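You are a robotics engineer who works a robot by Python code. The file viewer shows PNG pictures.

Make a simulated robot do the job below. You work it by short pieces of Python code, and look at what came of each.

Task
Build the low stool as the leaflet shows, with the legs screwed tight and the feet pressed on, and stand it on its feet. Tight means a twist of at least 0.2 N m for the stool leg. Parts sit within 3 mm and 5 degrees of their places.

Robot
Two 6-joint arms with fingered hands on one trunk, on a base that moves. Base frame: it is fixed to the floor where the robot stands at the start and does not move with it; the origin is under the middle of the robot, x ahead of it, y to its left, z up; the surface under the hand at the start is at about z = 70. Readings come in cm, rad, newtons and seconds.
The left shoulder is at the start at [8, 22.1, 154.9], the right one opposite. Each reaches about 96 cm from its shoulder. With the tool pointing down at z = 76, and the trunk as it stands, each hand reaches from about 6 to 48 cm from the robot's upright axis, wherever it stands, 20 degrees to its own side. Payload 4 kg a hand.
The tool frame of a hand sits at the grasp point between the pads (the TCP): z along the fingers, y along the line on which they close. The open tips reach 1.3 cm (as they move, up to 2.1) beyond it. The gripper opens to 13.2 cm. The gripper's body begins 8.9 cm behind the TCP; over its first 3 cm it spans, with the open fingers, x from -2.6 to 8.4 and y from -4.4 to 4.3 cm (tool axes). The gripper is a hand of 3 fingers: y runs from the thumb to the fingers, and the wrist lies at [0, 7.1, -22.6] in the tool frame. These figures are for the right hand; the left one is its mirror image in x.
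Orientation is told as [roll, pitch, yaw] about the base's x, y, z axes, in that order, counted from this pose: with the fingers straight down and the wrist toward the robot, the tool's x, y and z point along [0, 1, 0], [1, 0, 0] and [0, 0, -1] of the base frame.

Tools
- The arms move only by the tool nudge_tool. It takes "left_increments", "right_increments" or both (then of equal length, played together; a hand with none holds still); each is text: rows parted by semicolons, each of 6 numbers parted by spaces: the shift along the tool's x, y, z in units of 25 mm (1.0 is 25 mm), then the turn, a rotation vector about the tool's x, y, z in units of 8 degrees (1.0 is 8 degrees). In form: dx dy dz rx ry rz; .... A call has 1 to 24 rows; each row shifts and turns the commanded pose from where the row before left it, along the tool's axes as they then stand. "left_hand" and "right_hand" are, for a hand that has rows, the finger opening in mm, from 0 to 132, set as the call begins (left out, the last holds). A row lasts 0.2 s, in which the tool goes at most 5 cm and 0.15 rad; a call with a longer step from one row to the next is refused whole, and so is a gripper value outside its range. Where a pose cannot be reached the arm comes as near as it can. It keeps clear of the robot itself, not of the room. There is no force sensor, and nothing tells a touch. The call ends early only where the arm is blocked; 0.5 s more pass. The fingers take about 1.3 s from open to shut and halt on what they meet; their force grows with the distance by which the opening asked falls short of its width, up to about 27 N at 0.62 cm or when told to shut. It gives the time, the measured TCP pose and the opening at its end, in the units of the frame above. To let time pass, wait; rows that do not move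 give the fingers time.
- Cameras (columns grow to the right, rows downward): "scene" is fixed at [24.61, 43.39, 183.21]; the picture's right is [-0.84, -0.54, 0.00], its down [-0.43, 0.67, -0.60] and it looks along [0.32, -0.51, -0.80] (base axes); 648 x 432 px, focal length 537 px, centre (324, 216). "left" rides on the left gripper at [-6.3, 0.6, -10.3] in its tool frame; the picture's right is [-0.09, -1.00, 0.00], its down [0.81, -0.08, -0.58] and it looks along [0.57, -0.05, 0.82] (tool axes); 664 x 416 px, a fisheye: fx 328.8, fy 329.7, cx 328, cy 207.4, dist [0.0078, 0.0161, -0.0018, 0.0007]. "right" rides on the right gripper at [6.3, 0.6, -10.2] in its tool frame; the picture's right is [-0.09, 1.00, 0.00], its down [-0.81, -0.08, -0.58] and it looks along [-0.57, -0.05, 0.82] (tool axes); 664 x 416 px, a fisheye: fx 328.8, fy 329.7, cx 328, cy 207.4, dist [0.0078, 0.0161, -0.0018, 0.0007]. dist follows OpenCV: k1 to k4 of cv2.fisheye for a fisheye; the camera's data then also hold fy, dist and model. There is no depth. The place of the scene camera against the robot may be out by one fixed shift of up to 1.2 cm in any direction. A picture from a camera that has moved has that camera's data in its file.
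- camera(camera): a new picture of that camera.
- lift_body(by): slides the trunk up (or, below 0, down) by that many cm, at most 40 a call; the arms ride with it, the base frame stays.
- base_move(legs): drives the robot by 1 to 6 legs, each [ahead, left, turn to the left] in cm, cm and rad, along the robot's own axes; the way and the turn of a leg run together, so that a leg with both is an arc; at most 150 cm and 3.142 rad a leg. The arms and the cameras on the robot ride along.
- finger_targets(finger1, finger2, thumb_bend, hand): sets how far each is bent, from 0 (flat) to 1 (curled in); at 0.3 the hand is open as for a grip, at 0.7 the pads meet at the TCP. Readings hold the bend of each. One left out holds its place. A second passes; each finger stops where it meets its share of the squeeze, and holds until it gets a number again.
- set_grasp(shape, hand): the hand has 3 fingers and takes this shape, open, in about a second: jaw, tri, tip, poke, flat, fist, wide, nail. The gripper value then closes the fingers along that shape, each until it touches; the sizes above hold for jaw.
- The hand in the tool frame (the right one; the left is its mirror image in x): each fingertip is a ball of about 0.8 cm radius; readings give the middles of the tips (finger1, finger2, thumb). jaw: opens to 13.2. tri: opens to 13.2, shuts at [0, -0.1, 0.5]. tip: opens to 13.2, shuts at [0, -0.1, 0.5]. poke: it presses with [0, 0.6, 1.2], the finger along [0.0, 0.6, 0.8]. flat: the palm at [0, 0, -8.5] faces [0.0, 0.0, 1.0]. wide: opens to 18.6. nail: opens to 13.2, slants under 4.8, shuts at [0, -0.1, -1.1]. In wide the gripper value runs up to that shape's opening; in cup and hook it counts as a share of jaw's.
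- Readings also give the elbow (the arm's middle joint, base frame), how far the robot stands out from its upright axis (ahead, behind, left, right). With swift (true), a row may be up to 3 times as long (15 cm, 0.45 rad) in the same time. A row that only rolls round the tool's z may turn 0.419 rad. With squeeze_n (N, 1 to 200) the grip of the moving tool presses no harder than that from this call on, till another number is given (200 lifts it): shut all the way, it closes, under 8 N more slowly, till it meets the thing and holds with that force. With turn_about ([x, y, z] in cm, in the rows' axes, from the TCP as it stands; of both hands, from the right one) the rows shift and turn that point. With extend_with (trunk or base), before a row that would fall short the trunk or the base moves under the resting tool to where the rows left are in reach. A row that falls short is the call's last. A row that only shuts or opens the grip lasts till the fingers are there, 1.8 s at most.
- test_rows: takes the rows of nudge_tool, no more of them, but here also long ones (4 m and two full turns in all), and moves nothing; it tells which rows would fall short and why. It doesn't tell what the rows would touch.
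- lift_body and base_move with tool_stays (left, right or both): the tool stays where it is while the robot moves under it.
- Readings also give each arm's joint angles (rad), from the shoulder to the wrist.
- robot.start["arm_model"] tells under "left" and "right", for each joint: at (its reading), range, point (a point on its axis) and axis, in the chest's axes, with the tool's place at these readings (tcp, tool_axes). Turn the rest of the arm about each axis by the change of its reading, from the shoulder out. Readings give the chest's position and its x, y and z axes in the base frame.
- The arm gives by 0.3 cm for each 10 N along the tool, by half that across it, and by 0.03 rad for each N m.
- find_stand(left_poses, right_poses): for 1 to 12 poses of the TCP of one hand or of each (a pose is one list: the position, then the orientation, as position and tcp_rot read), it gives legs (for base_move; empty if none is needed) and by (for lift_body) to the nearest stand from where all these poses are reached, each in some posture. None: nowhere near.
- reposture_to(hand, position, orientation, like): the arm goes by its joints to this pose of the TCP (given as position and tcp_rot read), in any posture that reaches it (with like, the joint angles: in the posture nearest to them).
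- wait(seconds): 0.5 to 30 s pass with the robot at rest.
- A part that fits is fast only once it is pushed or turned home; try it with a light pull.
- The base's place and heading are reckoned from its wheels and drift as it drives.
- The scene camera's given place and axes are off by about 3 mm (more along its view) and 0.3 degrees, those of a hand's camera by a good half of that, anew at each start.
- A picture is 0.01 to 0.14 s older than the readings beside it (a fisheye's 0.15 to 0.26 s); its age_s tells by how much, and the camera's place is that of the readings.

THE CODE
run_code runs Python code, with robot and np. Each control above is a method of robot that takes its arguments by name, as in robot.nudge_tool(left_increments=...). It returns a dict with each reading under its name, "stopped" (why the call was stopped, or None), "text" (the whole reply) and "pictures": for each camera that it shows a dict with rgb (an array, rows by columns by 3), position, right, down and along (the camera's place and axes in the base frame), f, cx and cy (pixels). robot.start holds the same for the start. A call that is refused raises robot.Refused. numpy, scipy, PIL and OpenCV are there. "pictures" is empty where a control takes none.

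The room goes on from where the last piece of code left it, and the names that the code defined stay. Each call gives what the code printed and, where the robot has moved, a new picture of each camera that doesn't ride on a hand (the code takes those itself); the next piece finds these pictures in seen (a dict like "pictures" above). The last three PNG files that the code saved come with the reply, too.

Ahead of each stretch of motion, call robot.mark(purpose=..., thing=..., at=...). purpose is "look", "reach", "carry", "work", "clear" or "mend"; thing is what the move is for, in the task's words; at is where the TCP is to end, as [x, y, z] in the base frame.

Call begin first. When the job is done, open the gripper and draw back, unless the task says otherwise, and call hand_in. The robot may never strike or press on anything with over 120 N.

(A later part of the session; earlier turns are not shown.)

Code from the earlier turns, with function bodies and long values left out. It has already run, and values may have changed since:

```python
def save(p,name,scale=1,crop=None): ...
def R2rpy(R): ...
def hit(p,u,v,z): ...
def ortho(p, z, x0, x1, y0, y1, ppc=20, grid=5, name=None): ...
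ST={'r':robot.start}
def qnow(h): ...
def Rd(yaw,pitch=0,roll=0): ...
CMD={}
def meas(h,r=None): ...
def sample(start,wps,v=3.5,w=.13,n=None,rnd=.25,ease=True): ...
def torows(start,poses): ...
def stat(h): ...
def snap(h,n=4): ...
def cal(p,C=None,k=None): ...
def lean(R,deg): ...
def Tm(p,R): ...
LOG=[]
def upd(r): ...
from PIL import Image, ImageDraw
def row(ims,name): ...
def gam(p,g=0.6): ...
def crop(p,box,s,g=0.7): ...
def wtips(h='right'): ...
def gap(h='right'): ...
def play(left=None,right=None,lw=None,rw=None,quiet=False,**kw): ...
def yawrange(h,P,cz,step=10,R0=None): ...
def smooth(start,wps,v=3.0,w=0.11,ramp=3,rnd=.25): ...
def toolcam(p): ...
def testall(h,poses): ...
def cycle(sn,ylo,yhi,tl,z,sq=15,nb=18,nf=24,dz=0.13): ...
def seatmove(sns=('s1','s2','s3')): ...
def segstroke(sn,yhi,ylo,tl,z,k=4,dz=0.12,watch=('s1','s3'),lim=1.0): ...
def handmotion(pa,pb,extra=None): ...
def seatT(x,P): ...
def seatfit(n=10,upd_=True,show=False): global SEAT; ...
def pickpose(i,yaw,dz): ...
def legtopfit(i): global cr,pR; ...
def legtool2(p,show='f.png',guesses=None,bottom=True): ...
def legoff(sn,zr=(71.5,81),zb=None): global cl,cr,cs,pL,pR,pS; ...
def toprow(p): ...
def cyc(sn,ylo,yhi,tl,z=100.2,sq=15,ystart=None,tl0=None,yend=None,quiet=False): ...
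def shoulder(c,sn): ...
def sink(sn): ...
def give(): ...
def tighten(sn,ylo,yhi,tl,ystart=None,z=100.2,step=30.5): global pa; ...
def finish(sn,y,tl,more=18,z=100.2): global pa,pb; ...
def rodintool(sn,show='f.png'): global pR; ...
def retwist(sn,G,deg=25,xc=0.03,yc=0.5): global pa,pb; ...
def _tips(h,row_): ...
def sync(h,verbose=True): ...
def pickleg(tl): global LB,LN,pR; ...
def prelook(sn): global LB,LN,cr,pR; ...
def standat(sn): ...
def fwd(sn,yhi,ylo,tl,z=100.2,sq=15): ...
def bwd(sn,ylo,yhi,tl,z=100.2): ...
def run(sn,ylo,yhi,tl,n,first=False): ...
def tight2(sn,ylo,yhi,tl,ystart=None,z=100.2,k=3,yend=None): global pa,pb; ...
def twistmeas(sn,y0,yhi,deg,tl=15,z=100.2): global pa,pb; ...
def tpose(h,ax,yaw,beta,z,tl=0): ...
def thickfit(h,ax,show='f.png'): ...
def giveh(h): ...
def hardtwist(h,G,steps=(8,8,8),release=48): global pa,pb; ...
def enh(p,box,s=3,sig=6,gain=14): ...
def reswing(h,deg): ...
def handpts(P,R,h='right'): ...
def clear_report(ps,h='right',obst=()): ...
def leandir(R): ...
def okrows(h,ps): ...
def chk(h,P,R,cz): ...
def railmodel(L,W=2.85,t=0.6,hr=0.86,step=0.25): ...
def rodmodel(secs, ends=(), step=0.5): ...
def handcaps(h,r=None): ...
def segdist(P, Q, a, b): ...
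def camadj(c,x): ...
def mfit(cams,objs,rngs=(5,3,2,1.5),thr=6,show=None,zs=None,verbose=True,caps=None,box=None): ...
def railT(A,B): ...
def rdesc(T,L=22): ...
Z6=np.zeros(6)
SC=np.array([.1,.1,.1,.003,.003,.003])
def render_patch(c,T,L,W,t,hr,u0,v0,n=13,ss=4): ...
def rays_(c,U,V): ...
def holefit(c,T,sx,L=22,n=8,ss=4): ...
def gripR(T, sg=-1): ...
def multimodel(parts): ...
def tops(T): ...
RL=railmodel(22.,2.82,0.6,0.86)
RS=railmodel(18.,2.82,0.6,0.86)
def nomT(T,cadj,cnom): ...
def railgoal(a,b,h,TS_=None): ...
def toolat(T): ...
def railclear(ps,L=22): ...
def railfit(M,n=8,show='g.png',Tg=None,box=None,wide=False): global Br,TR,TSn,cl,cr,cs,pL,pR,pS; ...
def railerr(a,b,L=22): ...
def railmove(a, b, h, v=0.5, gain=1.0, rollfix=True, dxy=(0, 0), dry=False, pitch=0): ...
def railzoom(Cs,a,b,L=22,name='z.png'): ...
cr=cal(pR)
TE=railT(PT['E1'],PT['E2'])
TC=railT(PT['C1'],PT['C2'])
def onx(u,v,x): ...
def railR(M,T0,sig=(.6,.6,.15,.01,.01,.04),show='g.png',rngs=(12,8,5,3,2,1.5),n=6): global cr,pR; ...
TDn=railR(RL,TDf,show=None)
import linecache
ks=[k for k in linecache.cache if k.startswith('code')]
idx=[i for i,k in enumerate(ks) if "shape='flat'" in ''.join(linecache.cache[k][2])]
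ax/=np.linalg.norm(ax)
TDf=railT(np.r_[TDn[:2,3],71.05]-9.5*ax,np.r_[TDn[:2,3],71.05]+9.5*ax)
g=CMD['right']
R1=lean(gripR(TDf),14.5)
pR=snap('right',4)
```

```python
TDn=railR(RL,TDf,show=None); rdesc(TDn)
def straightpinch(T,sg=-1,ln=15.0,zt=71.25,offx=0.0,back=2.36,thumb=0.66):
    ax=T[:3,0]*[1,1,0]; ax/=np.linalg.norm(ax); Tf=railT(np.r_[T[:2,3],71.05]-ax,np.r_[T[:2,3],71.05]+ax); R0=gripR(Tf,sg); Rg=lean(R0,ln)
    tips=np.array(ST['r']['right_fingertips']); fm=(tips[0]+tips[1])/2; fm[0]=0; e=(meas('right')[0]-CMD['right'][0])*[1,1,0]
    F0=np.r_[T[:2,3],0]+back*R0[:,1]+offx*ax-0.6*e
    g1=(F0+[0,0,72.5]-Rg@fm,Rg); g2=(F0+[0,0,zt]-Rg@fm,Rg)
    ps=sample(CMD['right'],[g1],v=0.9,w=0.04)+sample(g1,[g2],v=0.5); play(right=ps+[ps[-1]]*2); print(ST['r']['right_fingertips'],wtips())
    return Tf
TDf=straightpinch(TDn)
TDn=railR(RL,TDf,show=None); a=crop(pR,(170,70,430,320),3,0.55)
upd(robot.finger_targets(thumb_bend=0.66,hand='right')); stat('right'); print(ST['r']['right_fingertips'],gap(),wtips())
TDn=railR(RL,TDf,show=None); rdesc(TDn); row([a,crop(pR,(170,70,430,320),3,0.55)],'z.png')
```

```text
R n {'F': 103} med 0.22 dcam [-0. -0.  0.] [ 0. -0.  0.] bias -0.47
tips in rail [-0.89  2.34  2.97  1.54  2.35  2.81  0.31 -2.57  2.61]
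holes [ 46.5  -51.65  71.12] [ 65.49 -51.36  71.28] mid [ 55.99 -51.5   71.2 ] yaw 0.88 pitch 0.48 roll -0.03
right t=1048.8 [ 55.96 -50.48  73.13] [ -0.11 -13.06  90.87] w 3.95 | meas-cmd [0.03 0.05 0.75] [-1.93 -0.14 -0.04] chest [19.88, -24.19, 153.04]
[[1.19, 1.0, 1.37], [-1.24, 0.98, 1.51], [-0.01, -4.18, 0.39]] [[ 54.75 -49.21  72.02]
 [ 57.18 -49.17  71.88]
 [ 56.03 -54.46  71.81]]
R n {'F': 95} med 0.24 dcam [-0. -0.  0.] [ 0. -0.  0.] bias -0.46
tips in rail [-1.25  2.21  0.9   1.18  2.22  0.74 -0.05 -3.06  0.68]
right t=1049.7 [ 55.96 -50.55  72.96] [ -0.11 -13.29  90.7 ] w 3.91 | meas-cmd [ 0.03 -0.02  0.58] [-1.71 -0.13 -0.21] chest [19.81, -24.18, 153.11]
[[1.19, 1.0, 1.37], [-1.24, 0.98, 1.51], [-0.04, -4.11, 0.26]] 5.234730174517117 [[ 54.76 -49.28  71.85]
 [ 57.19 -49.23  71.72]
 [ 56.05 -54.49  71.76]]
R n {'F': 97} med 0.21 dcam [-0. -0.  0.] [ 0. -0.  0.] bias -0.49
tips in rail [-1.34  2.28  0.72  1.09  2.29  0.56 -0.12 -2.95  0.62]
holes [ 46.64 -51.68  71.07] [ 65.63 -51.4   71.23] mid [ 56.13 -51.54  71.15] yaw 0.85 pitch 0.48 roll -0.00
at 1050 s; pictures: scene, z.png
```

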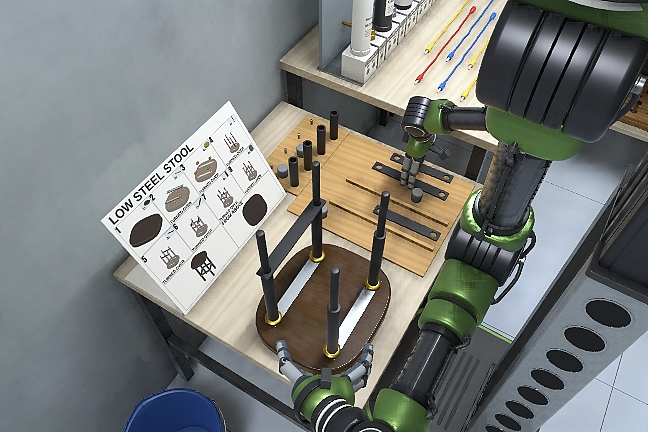

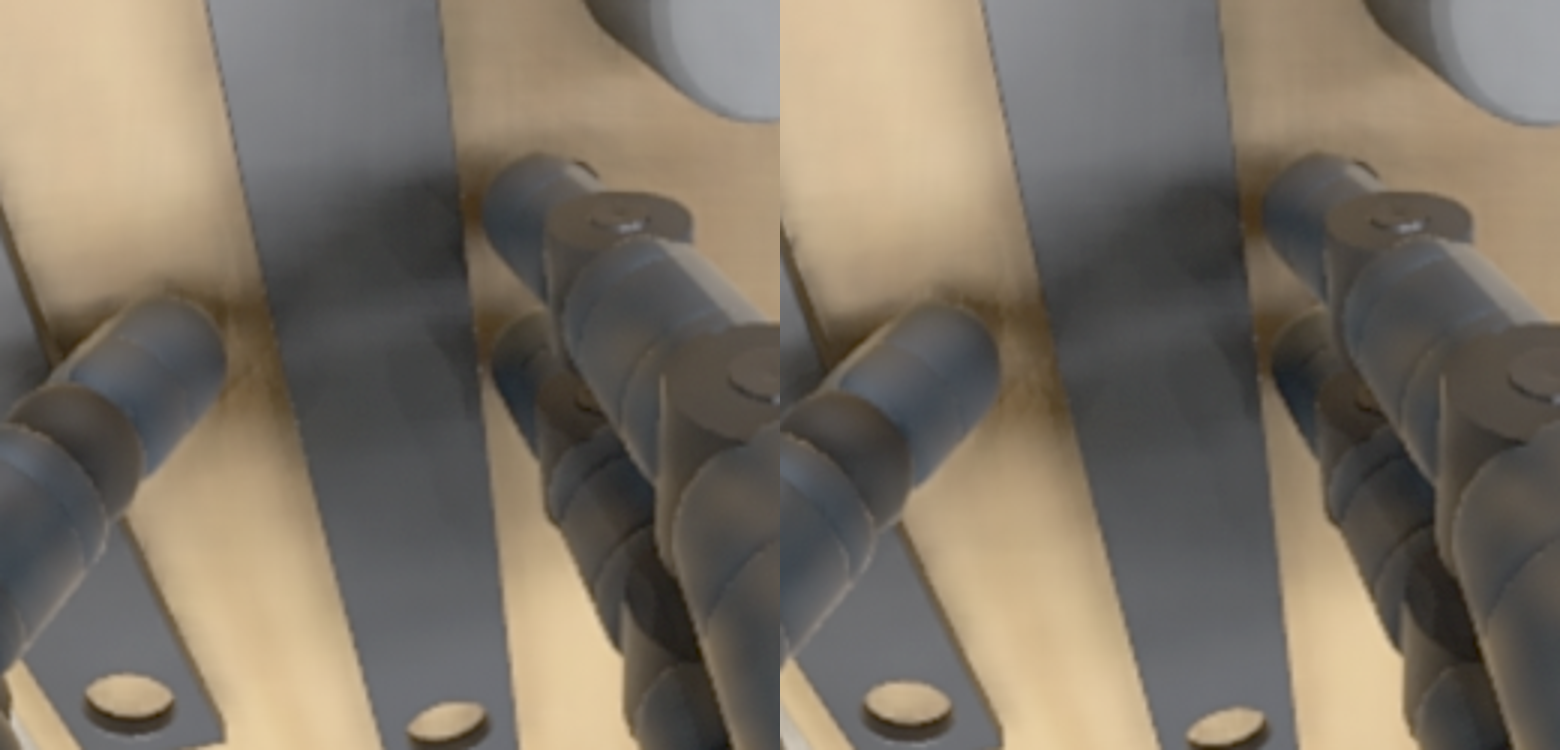

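```python
g=CMD['right']; play(right=[(g[0]+[0,0,0.22],g[1]),(g[0]+[0,0,0.42],g[1]),(g[0]+[0,0,0.42],g[1])]); print(ST['r']['right_fingertips'],gap(),wtips())
if gap()>4.2: upd(robot.finger_targets(thumb_bend=0.66,hand='right')); stat('right'); print(ST['r']['right_fingertips'],gap(),wtips())
TDn=railR(RL,TDf,show=None); rdesc(TDn); crop(pR,(170,70,430,320),4,0.55).save('z.png')
```

```text
right t=1050.5 [ 55.99 -50.38  73.12] [  0.06 -13.81  90.87] w 4.05 | meas-cmd [0.06 0.15 0.32] [-1.19  0.04  0.  ] chest [19.9, -24.27, 153.0]
[[1.19, 1.0, 1.37], [-1.24, 0.98, 1.51], [-0.01, -4.26, 0.3]] 5.372345856327569 [[ 54.78 -49.1   72.03]
 [ 57.21 -49.05  71.89]
 [ 56.06 -54.44  71.81]]
right t=1052.1 [ 55.96 -50.54  73.06] [  0.06 -14.27  90.93] w 2.49 | meas-cmd [ 0.03 -0.01  0.26] [-0.73  0.04  0.06] chest [19.85, -24.46, 153.01]
[[1.18, 1.23, 1.5], [-1.21, 1.22, 1.46], [-0.03, -2.47, 0.61]] 3.7960407005194243 [[ 54.75 -49.    71.91]
 [ 57.14 -48.98  71.94]
 [ 56.03 -52.78  71.86]]
R n {'F': 95} med 0.18 dcam [-0. -0.  0.] [ 0. -0. -0.] bias -0.46
tips in rail [-1.23  2.03  0.79  1.16  2.02  0.8  -0.01 -1.77  0.73]
holes [ 46.52 -51.15  71.05] [ 65.51 -50.87  71.21] mid [ 56.02 -51.01  71.13] yaw 0.82 pitch 0.50 roll 0.15
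at 1052 s; pictures: scene, z.png
```

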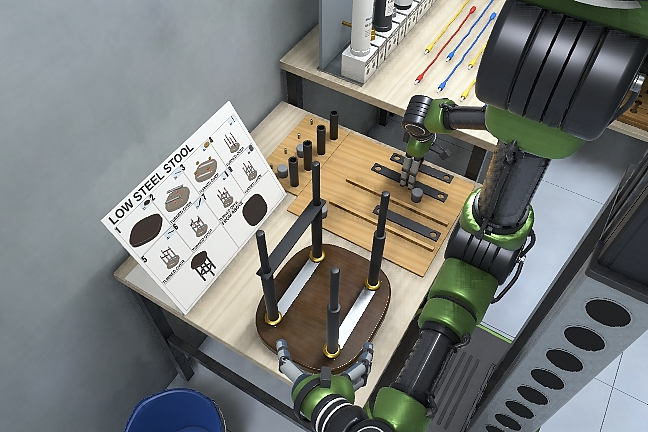

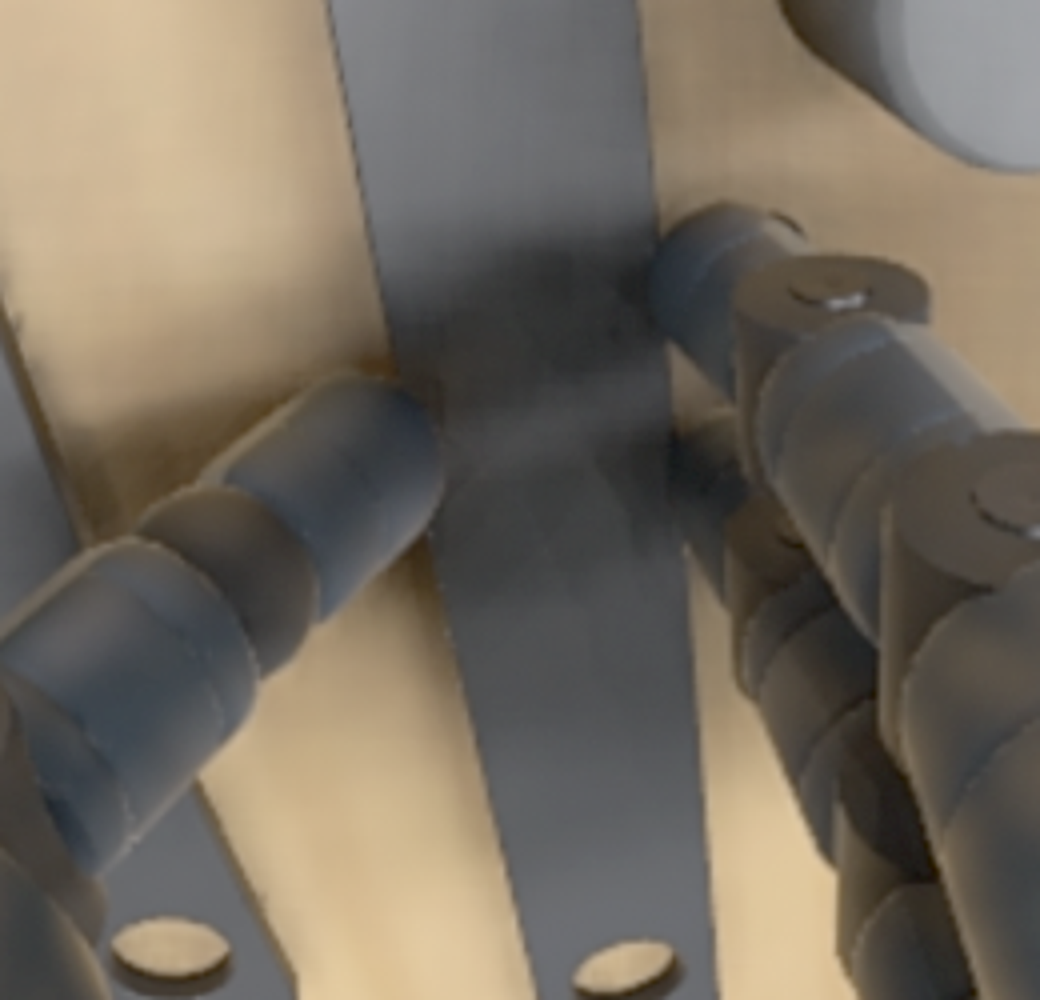

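```python
tc=toolcam(pR); Tt=Tm(*meas('right'))
for nm,(u,v),x in (('DIP',(170+830/4,70+290/4),2.0),('PIP',(170+1030/4,70+500/4),2.2)): print(nm,onx(u,v,x),(Tt@np.r_[onx(u,v,x),1])[:3])
print(hit(cr,*(np.array([925,145])/2),73.8))
pS=snap('scene',8); cs=cal(pS)
a=Image.fromarray(ortho(gam(cs,0.9),70.75,33,50,-64,-24,ppc=30)); a.save('z.png')
for P in ((42,-53,73),(38,-53,71.6),(38,-38.3,71.6),(45,-40,73)): print(P,yawrange('right',np.array(P,float),153))
```

```text
DIP [ 2.    1.85 -0.83] [ 53.94 -48.99  74.33]
PIP [ 2.2   2.54 -4.24] [ 53.74 -49.16  77.8 ]
[ 51.96 -45.59  73.8 ]
(42, -53, 73) |#########|#########|#########|#########|#
(38, -53, 71.6) |#########|#########|#########|#########|#
(38, -38.3, 71.6) |#########|#########|#########|#########|#
(45, -40, 73) |##5######|#########|#########|#########|#
at 1052 s; pictures: z.png
```

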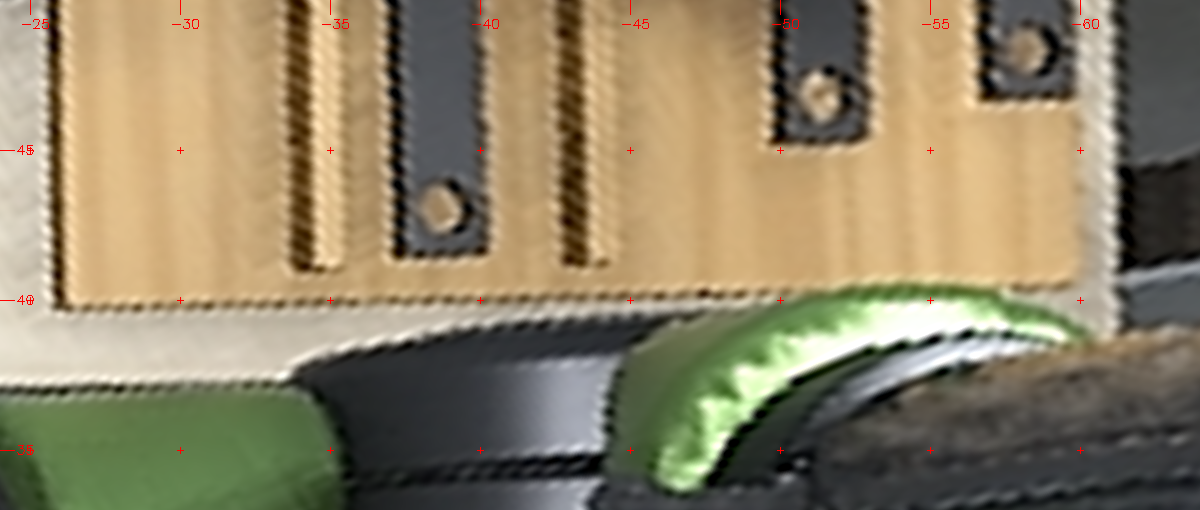

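```python
g=CMD['right']; goal=g[0]+[-14.0,-1.25,0.1]
robot.mark(purpose='work',thing='long rail',at=[float(v) for v in goal])
ps=smooth(g,[(g[0]+[-0.3,-1.05,0.1],g[1]),(goal,g[1])],v=1.4,ramp=2,rnd=.1); print(len(ps),okrows('right',ps))
play(right=ps+[ps[-1]]); upd(robot.wait(seconds=0.5)); print(ST['r']['right_fingertips'],gap(),wtips())
T0=TDn.copy(); T0[:3,3]+=[-14,-1.2,0]; TDn=railR(RL,T0); rdesc(TDn); save(gam(pR,.6),'r.png',2)
```

```text
right hand would fall short: row 13 (row 13: the arm would meet the robot's body; short by 0.5 cm and 0.0 rad; the last pose is in reach with the trunk moved by 5.0 cm; with extend_with the robot looks for a place from which the rows are in reach)
13 False
!!! ["right hand out of reach, approached as far as the arm can: row 13 (row 13: the arm would meet the robot's body; short by 0.5 cm and 0.0 rad)"] None
right t=1055.0 [ 42.25 -51.55  72.74] [ -0.17 -14.9   90.93] w 1.63 | meas-cmd [ 0.32  0.23 -0.16] [-0.1  -0.17  0.  ] chest [19.83, -24.45, 153.0]
[[1.16, 1.19, 1.37], [-1.22, 0.99, 1.5], [0.0, -1.63, 0.64]] 2.8338004516902737 [[ 41.03 -50.1   71.69]
 [ 43.41 -50.22  71.52]
 [ 42.24 -52.99  71.68]]
R n {'F': 8} med 0.72 dcam [ 0.  0. -0.] [-0.  0.  0.] bias -0.18
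tips in rail [-0.73  2.37  0.62  1.62  1.97  0.43  0.13 -0.64  0.61]
holes [ 32.6  -53.49  70.99] [ 51.47 -51.25  71.14] mid [ 42.04 -52.37  71.07] yaw 6.77 pitch 0.44 roll 0.09
at 1056 s; pictures: scene, g.png, r.png
```

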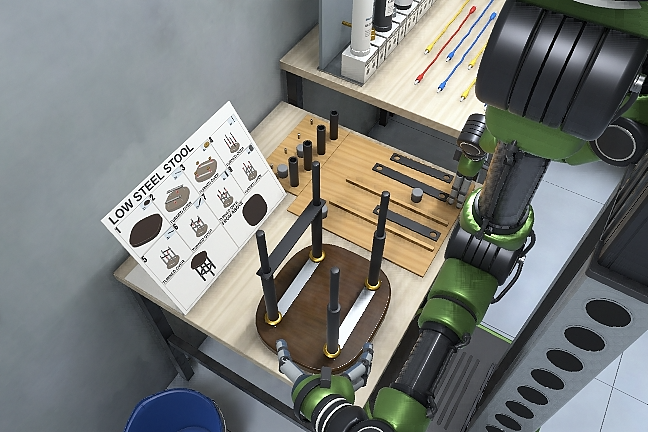

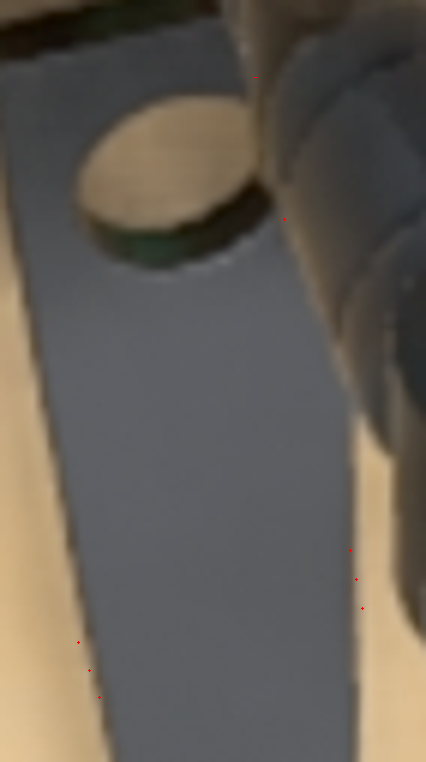

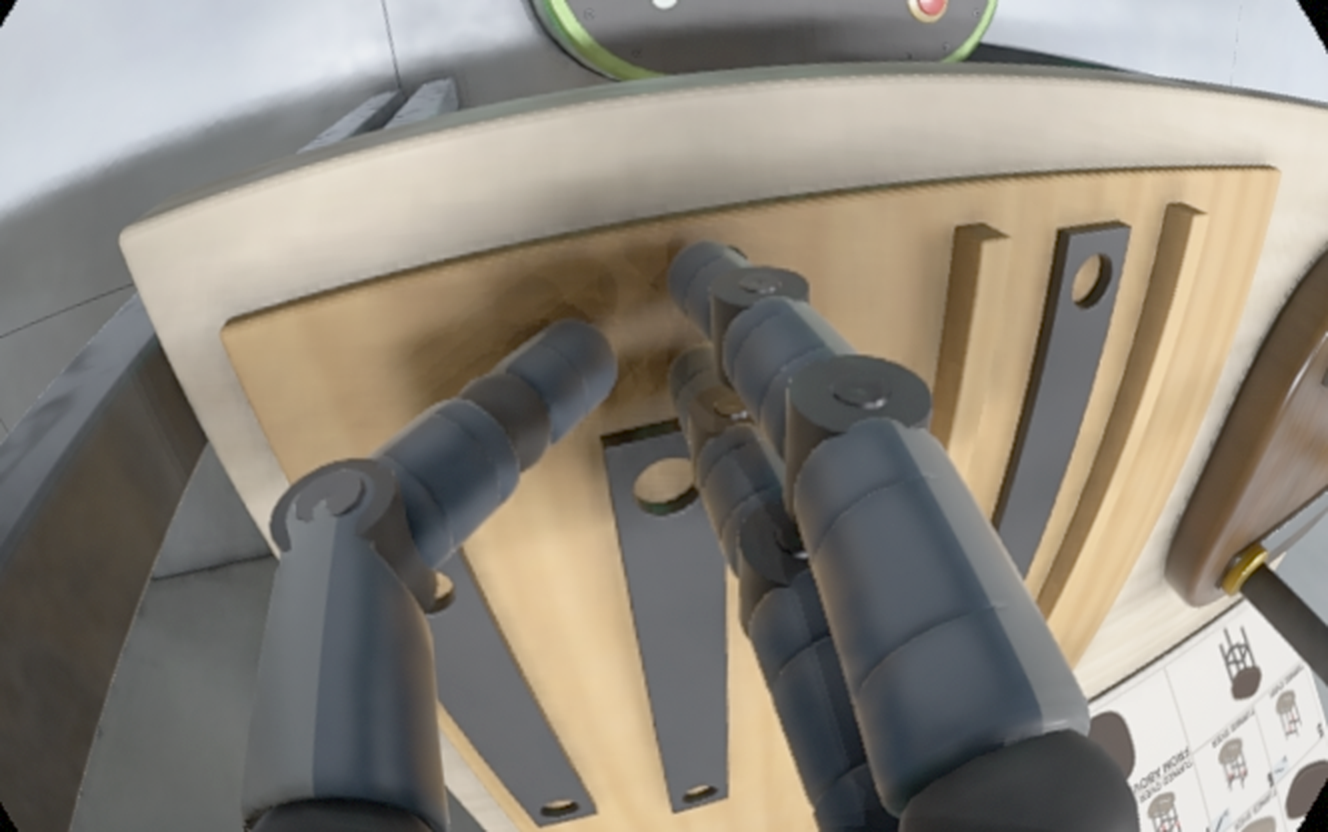

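```python
T0=railT(np.array([46.5,-52.0,71.1]),[65.5,-51.7,71.1]); pR=snap('right',8); cr=cal(pR); pS=snap('scene',8); cs=cal(pS)
Cs,Ts,sd=mfit({'S':(cs,Z6)},{'D':(RL,T0,[.6,.6,.01,0,0,.04])},rngs=(2.5,2.5,2.5,2,1.5)); rdesc(Ts['D'])
Cs,Ts,sd=mfit({'R':(cr,SC),'S':(cs,Z6)},{'D':(RL,Ts['D'],[.6,.6,.01,0,0,.04]),'E':(RS,TE,[.3,.3,.02,0,0,.02]),'C':(RS,TC,[.3,.3,.02,0,0,.02])},rngs=(8,5,3,2,1.5),show='g.png')
for k,L in (('D',22),('E',18),('C',18)): rdesc(Ts[k],L)
TD,TE,TC=Ts['D'],Ts['E'],Ts['C']
print('tray edge',[hit(cr,u/2,v/2,70.8) for u,v in ((224,326),(560,235),(900,185),(1277,168))],'table',[hit(cr,u/2,v/2,70.05) for u,v in ((122,235),(560,100),(900,70))])
def tpose_(P,R,h='right'):
    ps=sample(CMD[h],[(CMD[h][0]+[0,0,4],CMD[h][1]),(np.array(P,float),R)],v=4,w=.3); t=robot.test_rows(**{h+'_increments':torows(CMD[h],ps)})['text'].split('\n')[0]; print(P,np.degrees(R2rpy(R)).round(),t)
for P,R in (((38,-52,71.6),lean(Rd(91),2)),((38,-52,77),lean(Rd(91),2)),((38,-50.5,71.6),lean(Rd(91),2)),((38,-38.5,71.6),lean(Rd(91),2)),((45,-40,73),Rd(181)),((64,-40,73),Rd(181))): tpose_(P,R)
```

```text
S n {'D': 146} med 0.15 dcam [-0.  0.  0.] [-0.  0. -0.] bias -0.12
holes [ 46.56 -51.28  71.1 ] [ 65.56 -51.04  71.1 ] mid [ 56.06 -51.16  71.1 ] yaw 0.72 pitch 0.00 roll 0.00
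R n {'D': 135, 'E': 56, 'C': 55} med 0.17 dcam [-0.08  0.2   0.09] [ 0.07 -0.11 -0.06] bias -0.48
S n {'D': 146, 'E': 143, 'C': 128} med 0.15 dcam [0. 0. 0.] [-0.  0.  0.] bias -0.06
holes [ 46.55 -51.31  71.1 ] [ 65.55 -51.07  71.1 ] mid [ 56.05 -51.19  71.1 ] yaw 0.71 pitch 0.00 roll 0.00
holes [ 48.25 -57.92  71.1 ] [ 63.22 -57.12  71.1 ] mid [ 55.73 -57.52  71.1 ] yaw 3.05 pitch -0.02 roll 0.00
holes [ 42.98 -38.43  71.07] [ 57.98 -37.96  71.07] mid [ 50.48 -38.19  71.07] yaw 1.82 pitch -0.01 roll -0.00
tray edge [array([ 40.31, -59.78,  70.8 ]), array([ 40.05, -52.74,  70.8 ]), array([ 39.92, -45.19,  70.8 ]), array([ 39.56, -26.61,  70.8 ])] table [array([ 38.02, -61.71,  70.05]), array([ 37.57, -52.33,  70.05]), array([ 37.41, -44.82,  70.05])]
(38, -52, 71.6) [ 0. -2. 91.] right hand would fall short: row 1 (row 1: the arm would meet the robot's body; short by 1.9 cm and 0.0 rad; another posture of the arm reaches the last pose; with extend_with the robot looks for a place from which the rows are in reach)
(38, -52, 77) [ 0. -2. 91.] right hand would fall short: row 1 (row 1: the arm would meet the robot's body; short by 1.5 cm and 0.0 rad; another posture of the arm reaches the last pose; with extend_with the robot looks for a place from which the rows are in reach)
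(38, -50.5, 71.6) [ 0. -2. 91.] right hand would fall short: row 1 (row 1: the arm would meet the robot's body; short by 2.0 cm and 0.0 rad; another posture of the arm reaches the last pose; with extend_with the robot looks for a place from which the rows are in reach)
(38, -38.5, 71.6) [ 0. -2. 91.] right hand would fall short: row 1 (row 1: the arm would meet the robot's body; short by 2.0 cm and 0.0 rad; another posture of the arm reaches the last pose; with extend_with the robot looks for a place from which the rows are in reach)
(45, -40, 73) [   0.    0. -179.] right hand would fall short: row 1 (row 1: the arm would meet the robot's body; short by 1.9 cm and 0.0 rad; another posture of the arm reaches the last pose; with extend_with the robot looks for a place from which the rows are in reach)
(64, -40, 73) [   0.    0. -179.] right hand would fall short: row 1 (row 1: the arm would meet the robot's body; short by 1.9 cm and 0.0 rad; another posture of the arm reaches the last pose; with extend_with the robot looks for a place from which the rows are in reach)
at 1056 s; pictures: scene, g.png
```

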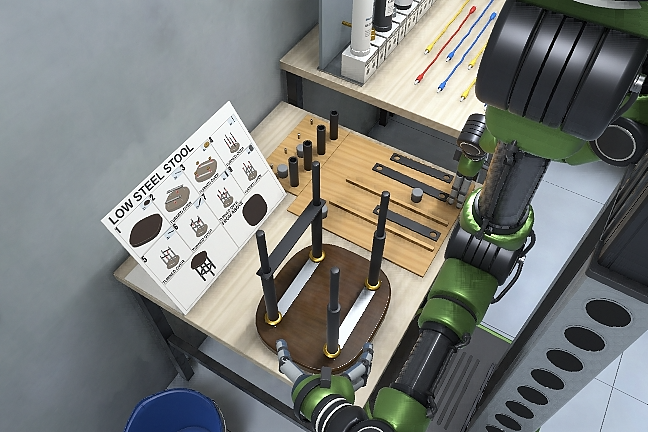

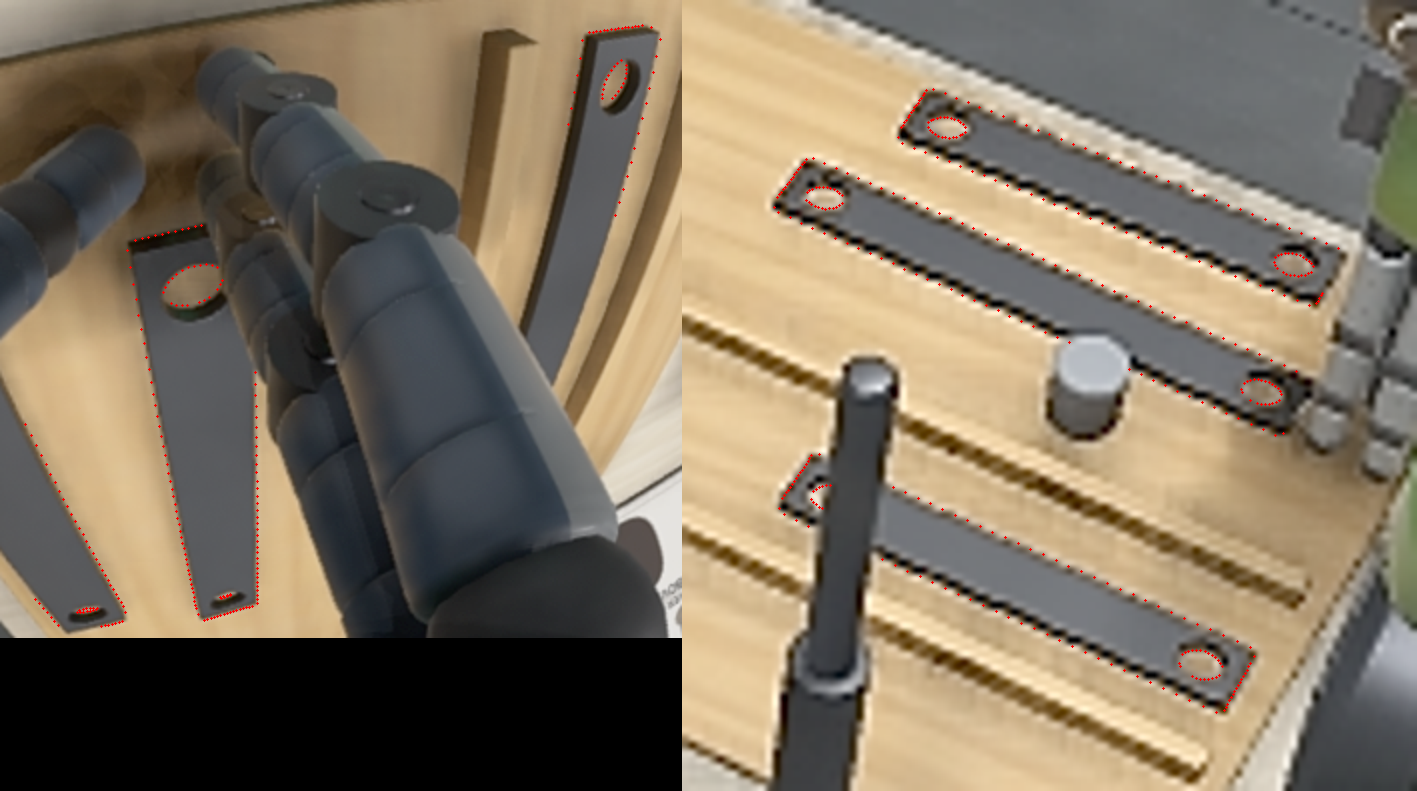

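```python
Tn=nomT(TD,Cs['R'],cr); print('tips over rail mid',(np.linalg.inv(Tn)@np.c_[wtips(),np.ones(3)].T).T[:,2], ST['r']['right_elbow'],qnow('right'))
def tway(wps,h='right'):
    ps=sample(CMD[h],wps,v=4,w=.3,rnd=0,ease=False); t=robot.test_rows(**{h+'_increments':torows(CMD[h],ps[:24])})['text'].split('\n')[0]; print(wps[-1][0],np.degrees(R2rpy(wps[-1][1])).round(),len(ps),t[:230])
w0=(np.array([48,-50,76.]),lean(Rd(91),2))
for P,R in (((38,-52,71.6),lean(Rd(91),2)),((38,-52,77),lean(Rd(91),2)),((38,-50.5,71.6),lean(Rd(91),2)),((38,-38.5,71.6),lean(Rd(91),2)),((45,-40,73),Rd(181)),((45,-40,73),Rd(1)),((38,-38.5,71.6),lean(Rd(-89),2))): tway([w0,(np.array(P,float),R)])
for P,R in (((38,-52,71.6),Rd(91)),((38,-52,77),Rd(91)),((38,-38.5,71.6),Rd(91)),((38,-38.5,71.6),Rd(-89))):
    print(P,robot.find_stand(right_poses=[[float(v) for v in P]+[float(v) for v in R2rpy(R)]])['text'].split('\n')[0])
```

```text
tips over rail mid [0.59 0.41 0.58] [16.03, -43.36, 117.43] [ 0.28 -0.43  1.46 -0.52 -0.95 -1.58]
[ 38.  -52.   71.6] [ 0. -2. 91.] 5 every row is in reach
[ 38. -52.  77.] [ 0. -2. 91.] 5 every row is in reach
[ 38.  -50.5  71.6] [ 0. -2. 91.] 5 every row is in reach
[ 38.  -38.5  71.6] [ 0. -2. 91.] 6 every row is in reach
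[ 45. -40.  73.] [   0.    0. -179.] 7 every row is in reach
[ 45. -40.  73.] [0. 0. 1.] 7 every row is in reach
[ 38.  -38.5  71.6] [  0.  -2. -89.] 13 right hand would fall short: row 9, 10, 11, 12, 13 (row 9: joint 6 at its end (1 is at the shoulder); short by 1.0 cm and 0.244 rad; another posture of the arm reaches the last pose; with extend_with the robot looks for a place fr
(38, -52, 71.6) legs: []
(38, -52, 77) legs: []
(38, -38.5, 71.6) legs: []
(38, -38.5, 71.6) legs: []
at 1056 s; pictures: scene
```

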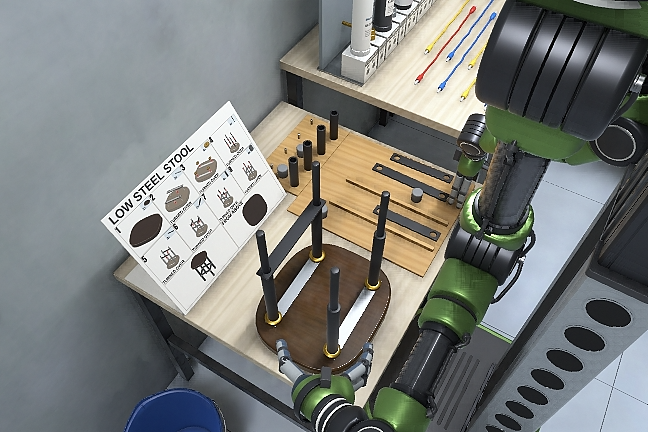

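```python
sync('right',False)
def pushrail(T,L,xc,ln=10,v=1.5,first=True):
    ax=T[:3,0]*[1,1,0]; ax/=np.linalg.norm(ax); Rg=lean(gripR(railT(T[:3,3]*[1,1,0]-ax,T[:3,3]*[1,1,0]+ax)),ln); t1=np.array(ST['r']['right_fingertips'][0])
    C=np.r_[T[:2,3],0]; A=lambda s,z:(C+s*ax+[0,0,z]-Rg@t1,Rg); d=(T[0,3]-xc)/ax[0]
    return A,d
A,d=pushrail(TD,22,41.75); print(d)
g=CMD['right']
p1=smooth(g,[(np.array([45.5,A(0,0)[0][1],74.2]),A(0,0)[1]),A(11+1.6,73.4),A(11+1.4,71.72)],v=2.6,w=.06,ramp=2,rnd=.2)
p2=smooth(p1[-1],[A(11+0.7-d,71.72)],v=1.5,ramp=2)
if okrows('right',p1+p2):
    robot.mark(purpose='reach',thing='long rail',at=[float(v) for v in p1[-1][0]])
    play(right=p1+[p1[-1]]); print(wtips())
    pR=snap('right',2); a=crop(pR,(170,0,430,250),3,0.55)
    if ST['ok'] and abs(wtips()[0][1]-A(11,0)[0][1]-(A(0,0)[1]@ST['r']['right_fingertips'][0])[1])<0.3:
        robot.mark(purpose='work',thing='long rail',at=[float(v) for v in p2[-1][0]])
        play(right=p2+[p2[-1]]); upd(robot.wait(seconds=0.5)); print(wtips())
pR=snap('right',4); row([a,crop(pR,(170,0,430,250),3,0.55)],'z.png'); pS=snap('scene',8); cs=cal(pS); Image.fromarray(ortho(gam(cs,0.9),71.4,28,60,-64,-30,ppc=25)).save('o.png')
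```

```text
14.300744324800979
right t=1058.9 [ 69.67 -52.3   72.93] [ -0.06 -10.14  90.93] w 1.7 | meas-cmd [0.04 0.13 0.07] [ 0.14 -0.05  0.21] chest [20.16, -24.46, 153.2]
[[ 68.49 -50.91  71.79]
 [ 70.87 -51.04  71.63]
 [ 69.75 -53.82  71.99]]
right t=1062.1 [ 54.62 -52.62  72.82] [ -0.06 -10.14  90.93] w 1.7 | meas-cmd [-0.01 -0.   -0.04] [ 0.14 -0.05  0.21] chest [20.22, -24.44, 153.02]
[[ 53.41 -51.22  71.67]
 [ 55.79 -51.35  71.51]
 [ 54.67 -54.13  71.87]]
at 1063 s; pictures: scene, z.png, o.png
```

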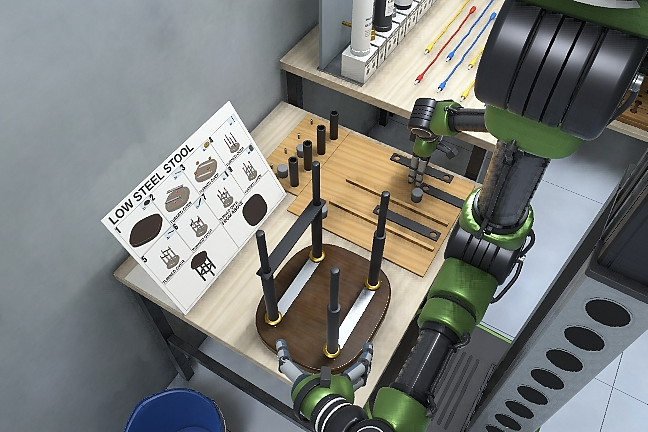

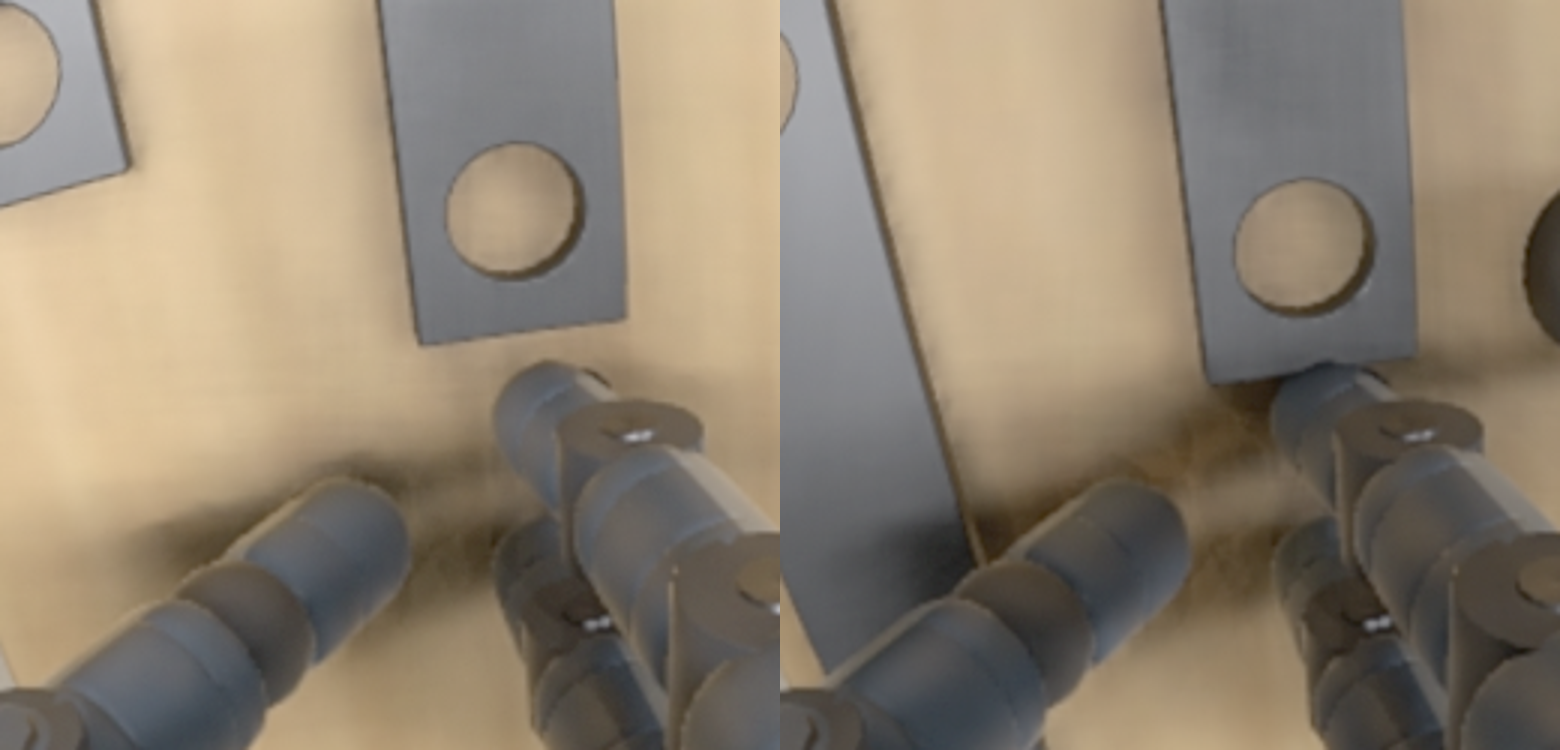

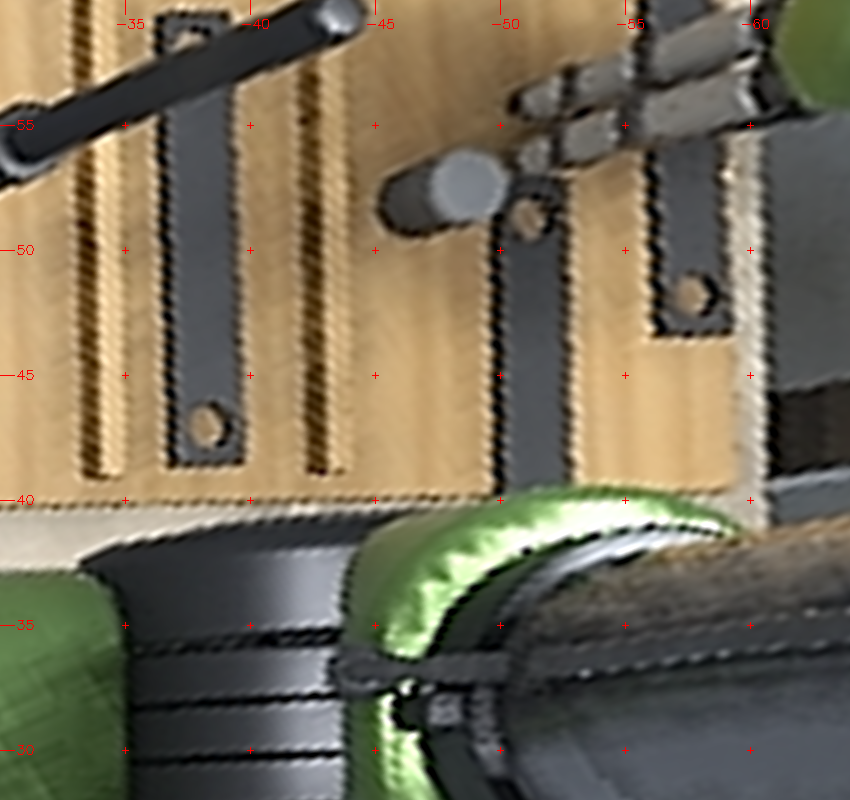

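```python
T0=TD.copy(); T0[:3,3]-=14.3*TD[:3,0]
cr=cal(pR); Cs,Ts,sd=mfit({'R':(cr,SC),'S':(cs,Z6)},{'D':(RL,T0,[.6,.6,.01,0,0,.04])},rngs=(8,5,3,2,1.5)); TD=Ts['D']; rdesc(TD); ax=TD[:3,0]
more=float(np.clip(TD[0,3]-41.15,0,0.7)); print(more)
g=CMD['right']; g1=(g[0]-more*ax,g[1]); TD[:3,3]-=more*ax
RD_=lean(gripR(TD),2.0); PD=TD[:3,3]+(38.0-TD[0,3])*ax; PD[2]=71.55
ps=[(g[0]-more*ax*.6,g[1]),g1,g1]+smooth(g1,[(g1[0]+[0.4,0,1.8],g[1]),(np.array([46,PD[1],76.]),RD_)],v=2.4,w=.06,ramp=2)
if okrows('right',ps+[(PD+[0,0,3],RD_)]):
    play(right=ps[:3],quiet=True); robot.mark(purpose='reach',thing='long rail',at=[float(v) for v in PD]); play(right=ps[3:])
    upd(robot.set_grasp(shape='jaw',hand='right'))
    ps=smooth(CMD['right'],[(PD+[0,0,2.6],RD_)],v=1.6,ramp=2); play(right=ps+[ps[-1]],rw=43); upd(robot.wait(seconds=0.5))
    TDn=railR(RL,TD); rdesc(TDn); save(gam(pR,.6),'r.png',2)
```

```text
R n {'D': 39} med 0.11 dcam [-0.01  0.04  0.06] [-0.01  0.   -0.05] bias -0.40
S n {'D': 73} med 0.11 dcam [0. 0. 0.] [-0.  0.  0.] bias -0.10
holes [ 32.3  -51.72  71.1 ] [ 51.29 -51.41  71.1 ] mid [ 41.8  -51.57  71.1 ] yaw 0.96 pitch 0.00 roll 0.00
0.6460540426720343
right t=1065.2 [ 46.04 -51.7   76.1 ] [ 0.17 -2.01 90.81] w 1.7 | meas-cmd [ 0.04 -0.07  0.1 ] [ 0.    0.17 -0.14] chest [19.95, -24.48, 153.13]
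right t=1068.4 [ 38.04 -51.53  74.22] [ 0.23 -2.06 90.93] w 4.33 | meas-cmd [0.04 0.1  0.07] [ 0.06  0.23 -0.02] chest [19.94, -24.49, 153.13]
R n {'F': 105} med 0.18 dcam [-0. -0.  0.] [ 0. -0. -0.] bias -0.37
tips in rail [-4.18  2.84  2.81 -1.77  2.8   2.69 -2.94 -3.23  2.61]
holes [ 31.54 -51.48  71.06] [ 50.54 -51.34  71.25] mid [ 41.04 -51.41  71.15] yaw 0.40 pitch 0.56 roll -0.04
at 1069 s; pictures: scene, g.png, r.png
```

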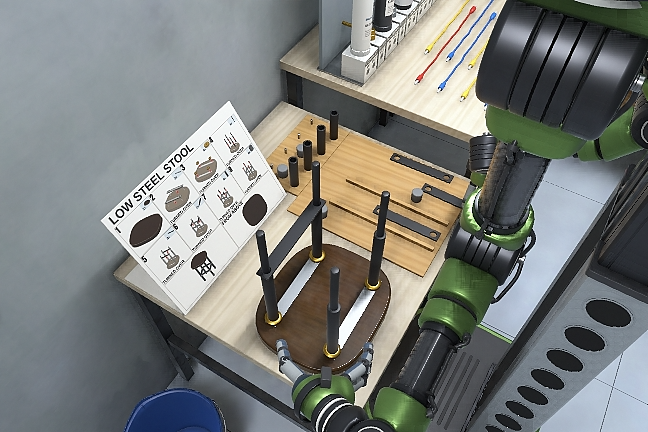

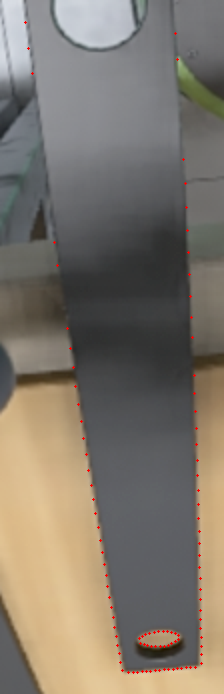

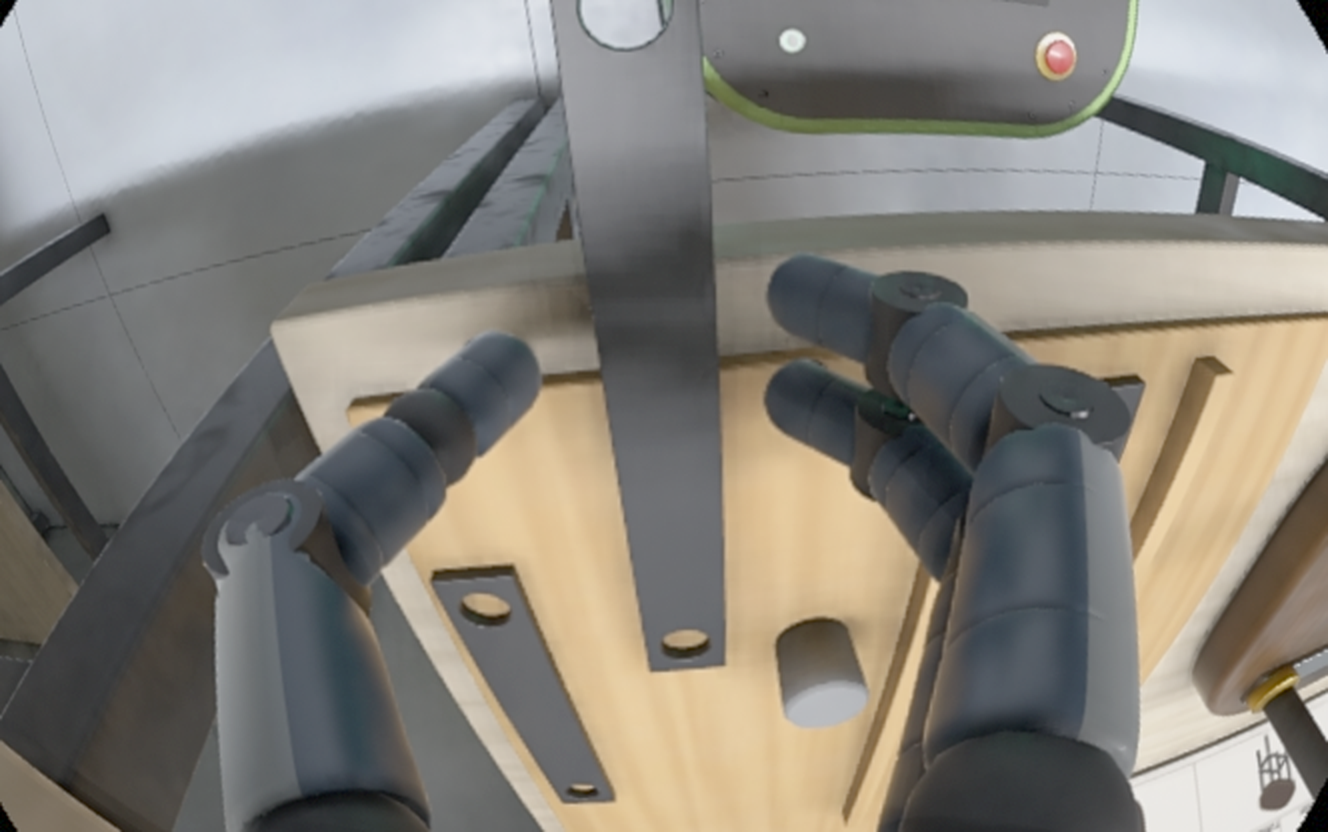

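```python
ax=TDn[:3,0]*[1,1,0]; ax/=np.linalg.norm(ax); TDf=railT(TDn[:3,3]-9.5*ax,TDn[:3,3]+9.5*ax)
print('edge',hit(cr,300,188,70.85),hit(cr,361,182,70.85))
RD_=lean(gripR(TDf),2.3); e=(meas('right')[0]-CMD['right'][0])*[1,1,0]
PD=TDf[:3,3]+(37.95-TDf[0,3])*ax-0.6*e; PD[2]=71.6
ps=sample(CMD['right'],[(PD,RD_)],v=0.8); play(right=ps+[ps[-1]]*2)
TDn=railR(RL,TDf,show=None); rel=(np.linalg.inv(TDn)@np.c_[wtips(),np.ones(3)].T).T[:,:3]; print(wtips())
if abs(rel[:,2].mean())<0.17 and abs(rel[:2,1].mean()+rel[2,1])<0.5:
    g=CMD['right']; play(right=[g]*2,rw=0,squeeze_n=24); upd(robot.wait(seconds=0.5)); print(ST['r']['right_fingertips'],gap())
    TDn=railR(RL,TDf,show=None,sig=(.6,.6,.15,.05,.02,.04)); rdesc(TDn)
crop(pR,(170,0,480,350),3,0.55).save('z.png')
```

```text
edge [ 40.12 -52.88  70.85] [ 40.07 -49.87  70.85]
right t=1070.4 [ 37.85 -51.55  71.76] [-0.17 -2.29 90.41] w 4.36 | meas-cmd [-0.07 -0.06  0.16] [-0.01 -0.17  0.01] chest [19.94, -24.48, 153.13]
R n {'F': 102} med 0.16 dcam [ 0.  0. -0.] [ 0. -0. -0.] bias -0.44
tips in rail [-4.37  2.87  0.52 -1.96  2.81  0.41 -3.17 -3.2   0.33]
[[ 36.65 -48.6   71.46]
 [ 39.06 -48.65  71.38]
 [ 37.87 -54.67  71.26]]
at 1070 s; pictures: scene, z.png
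```

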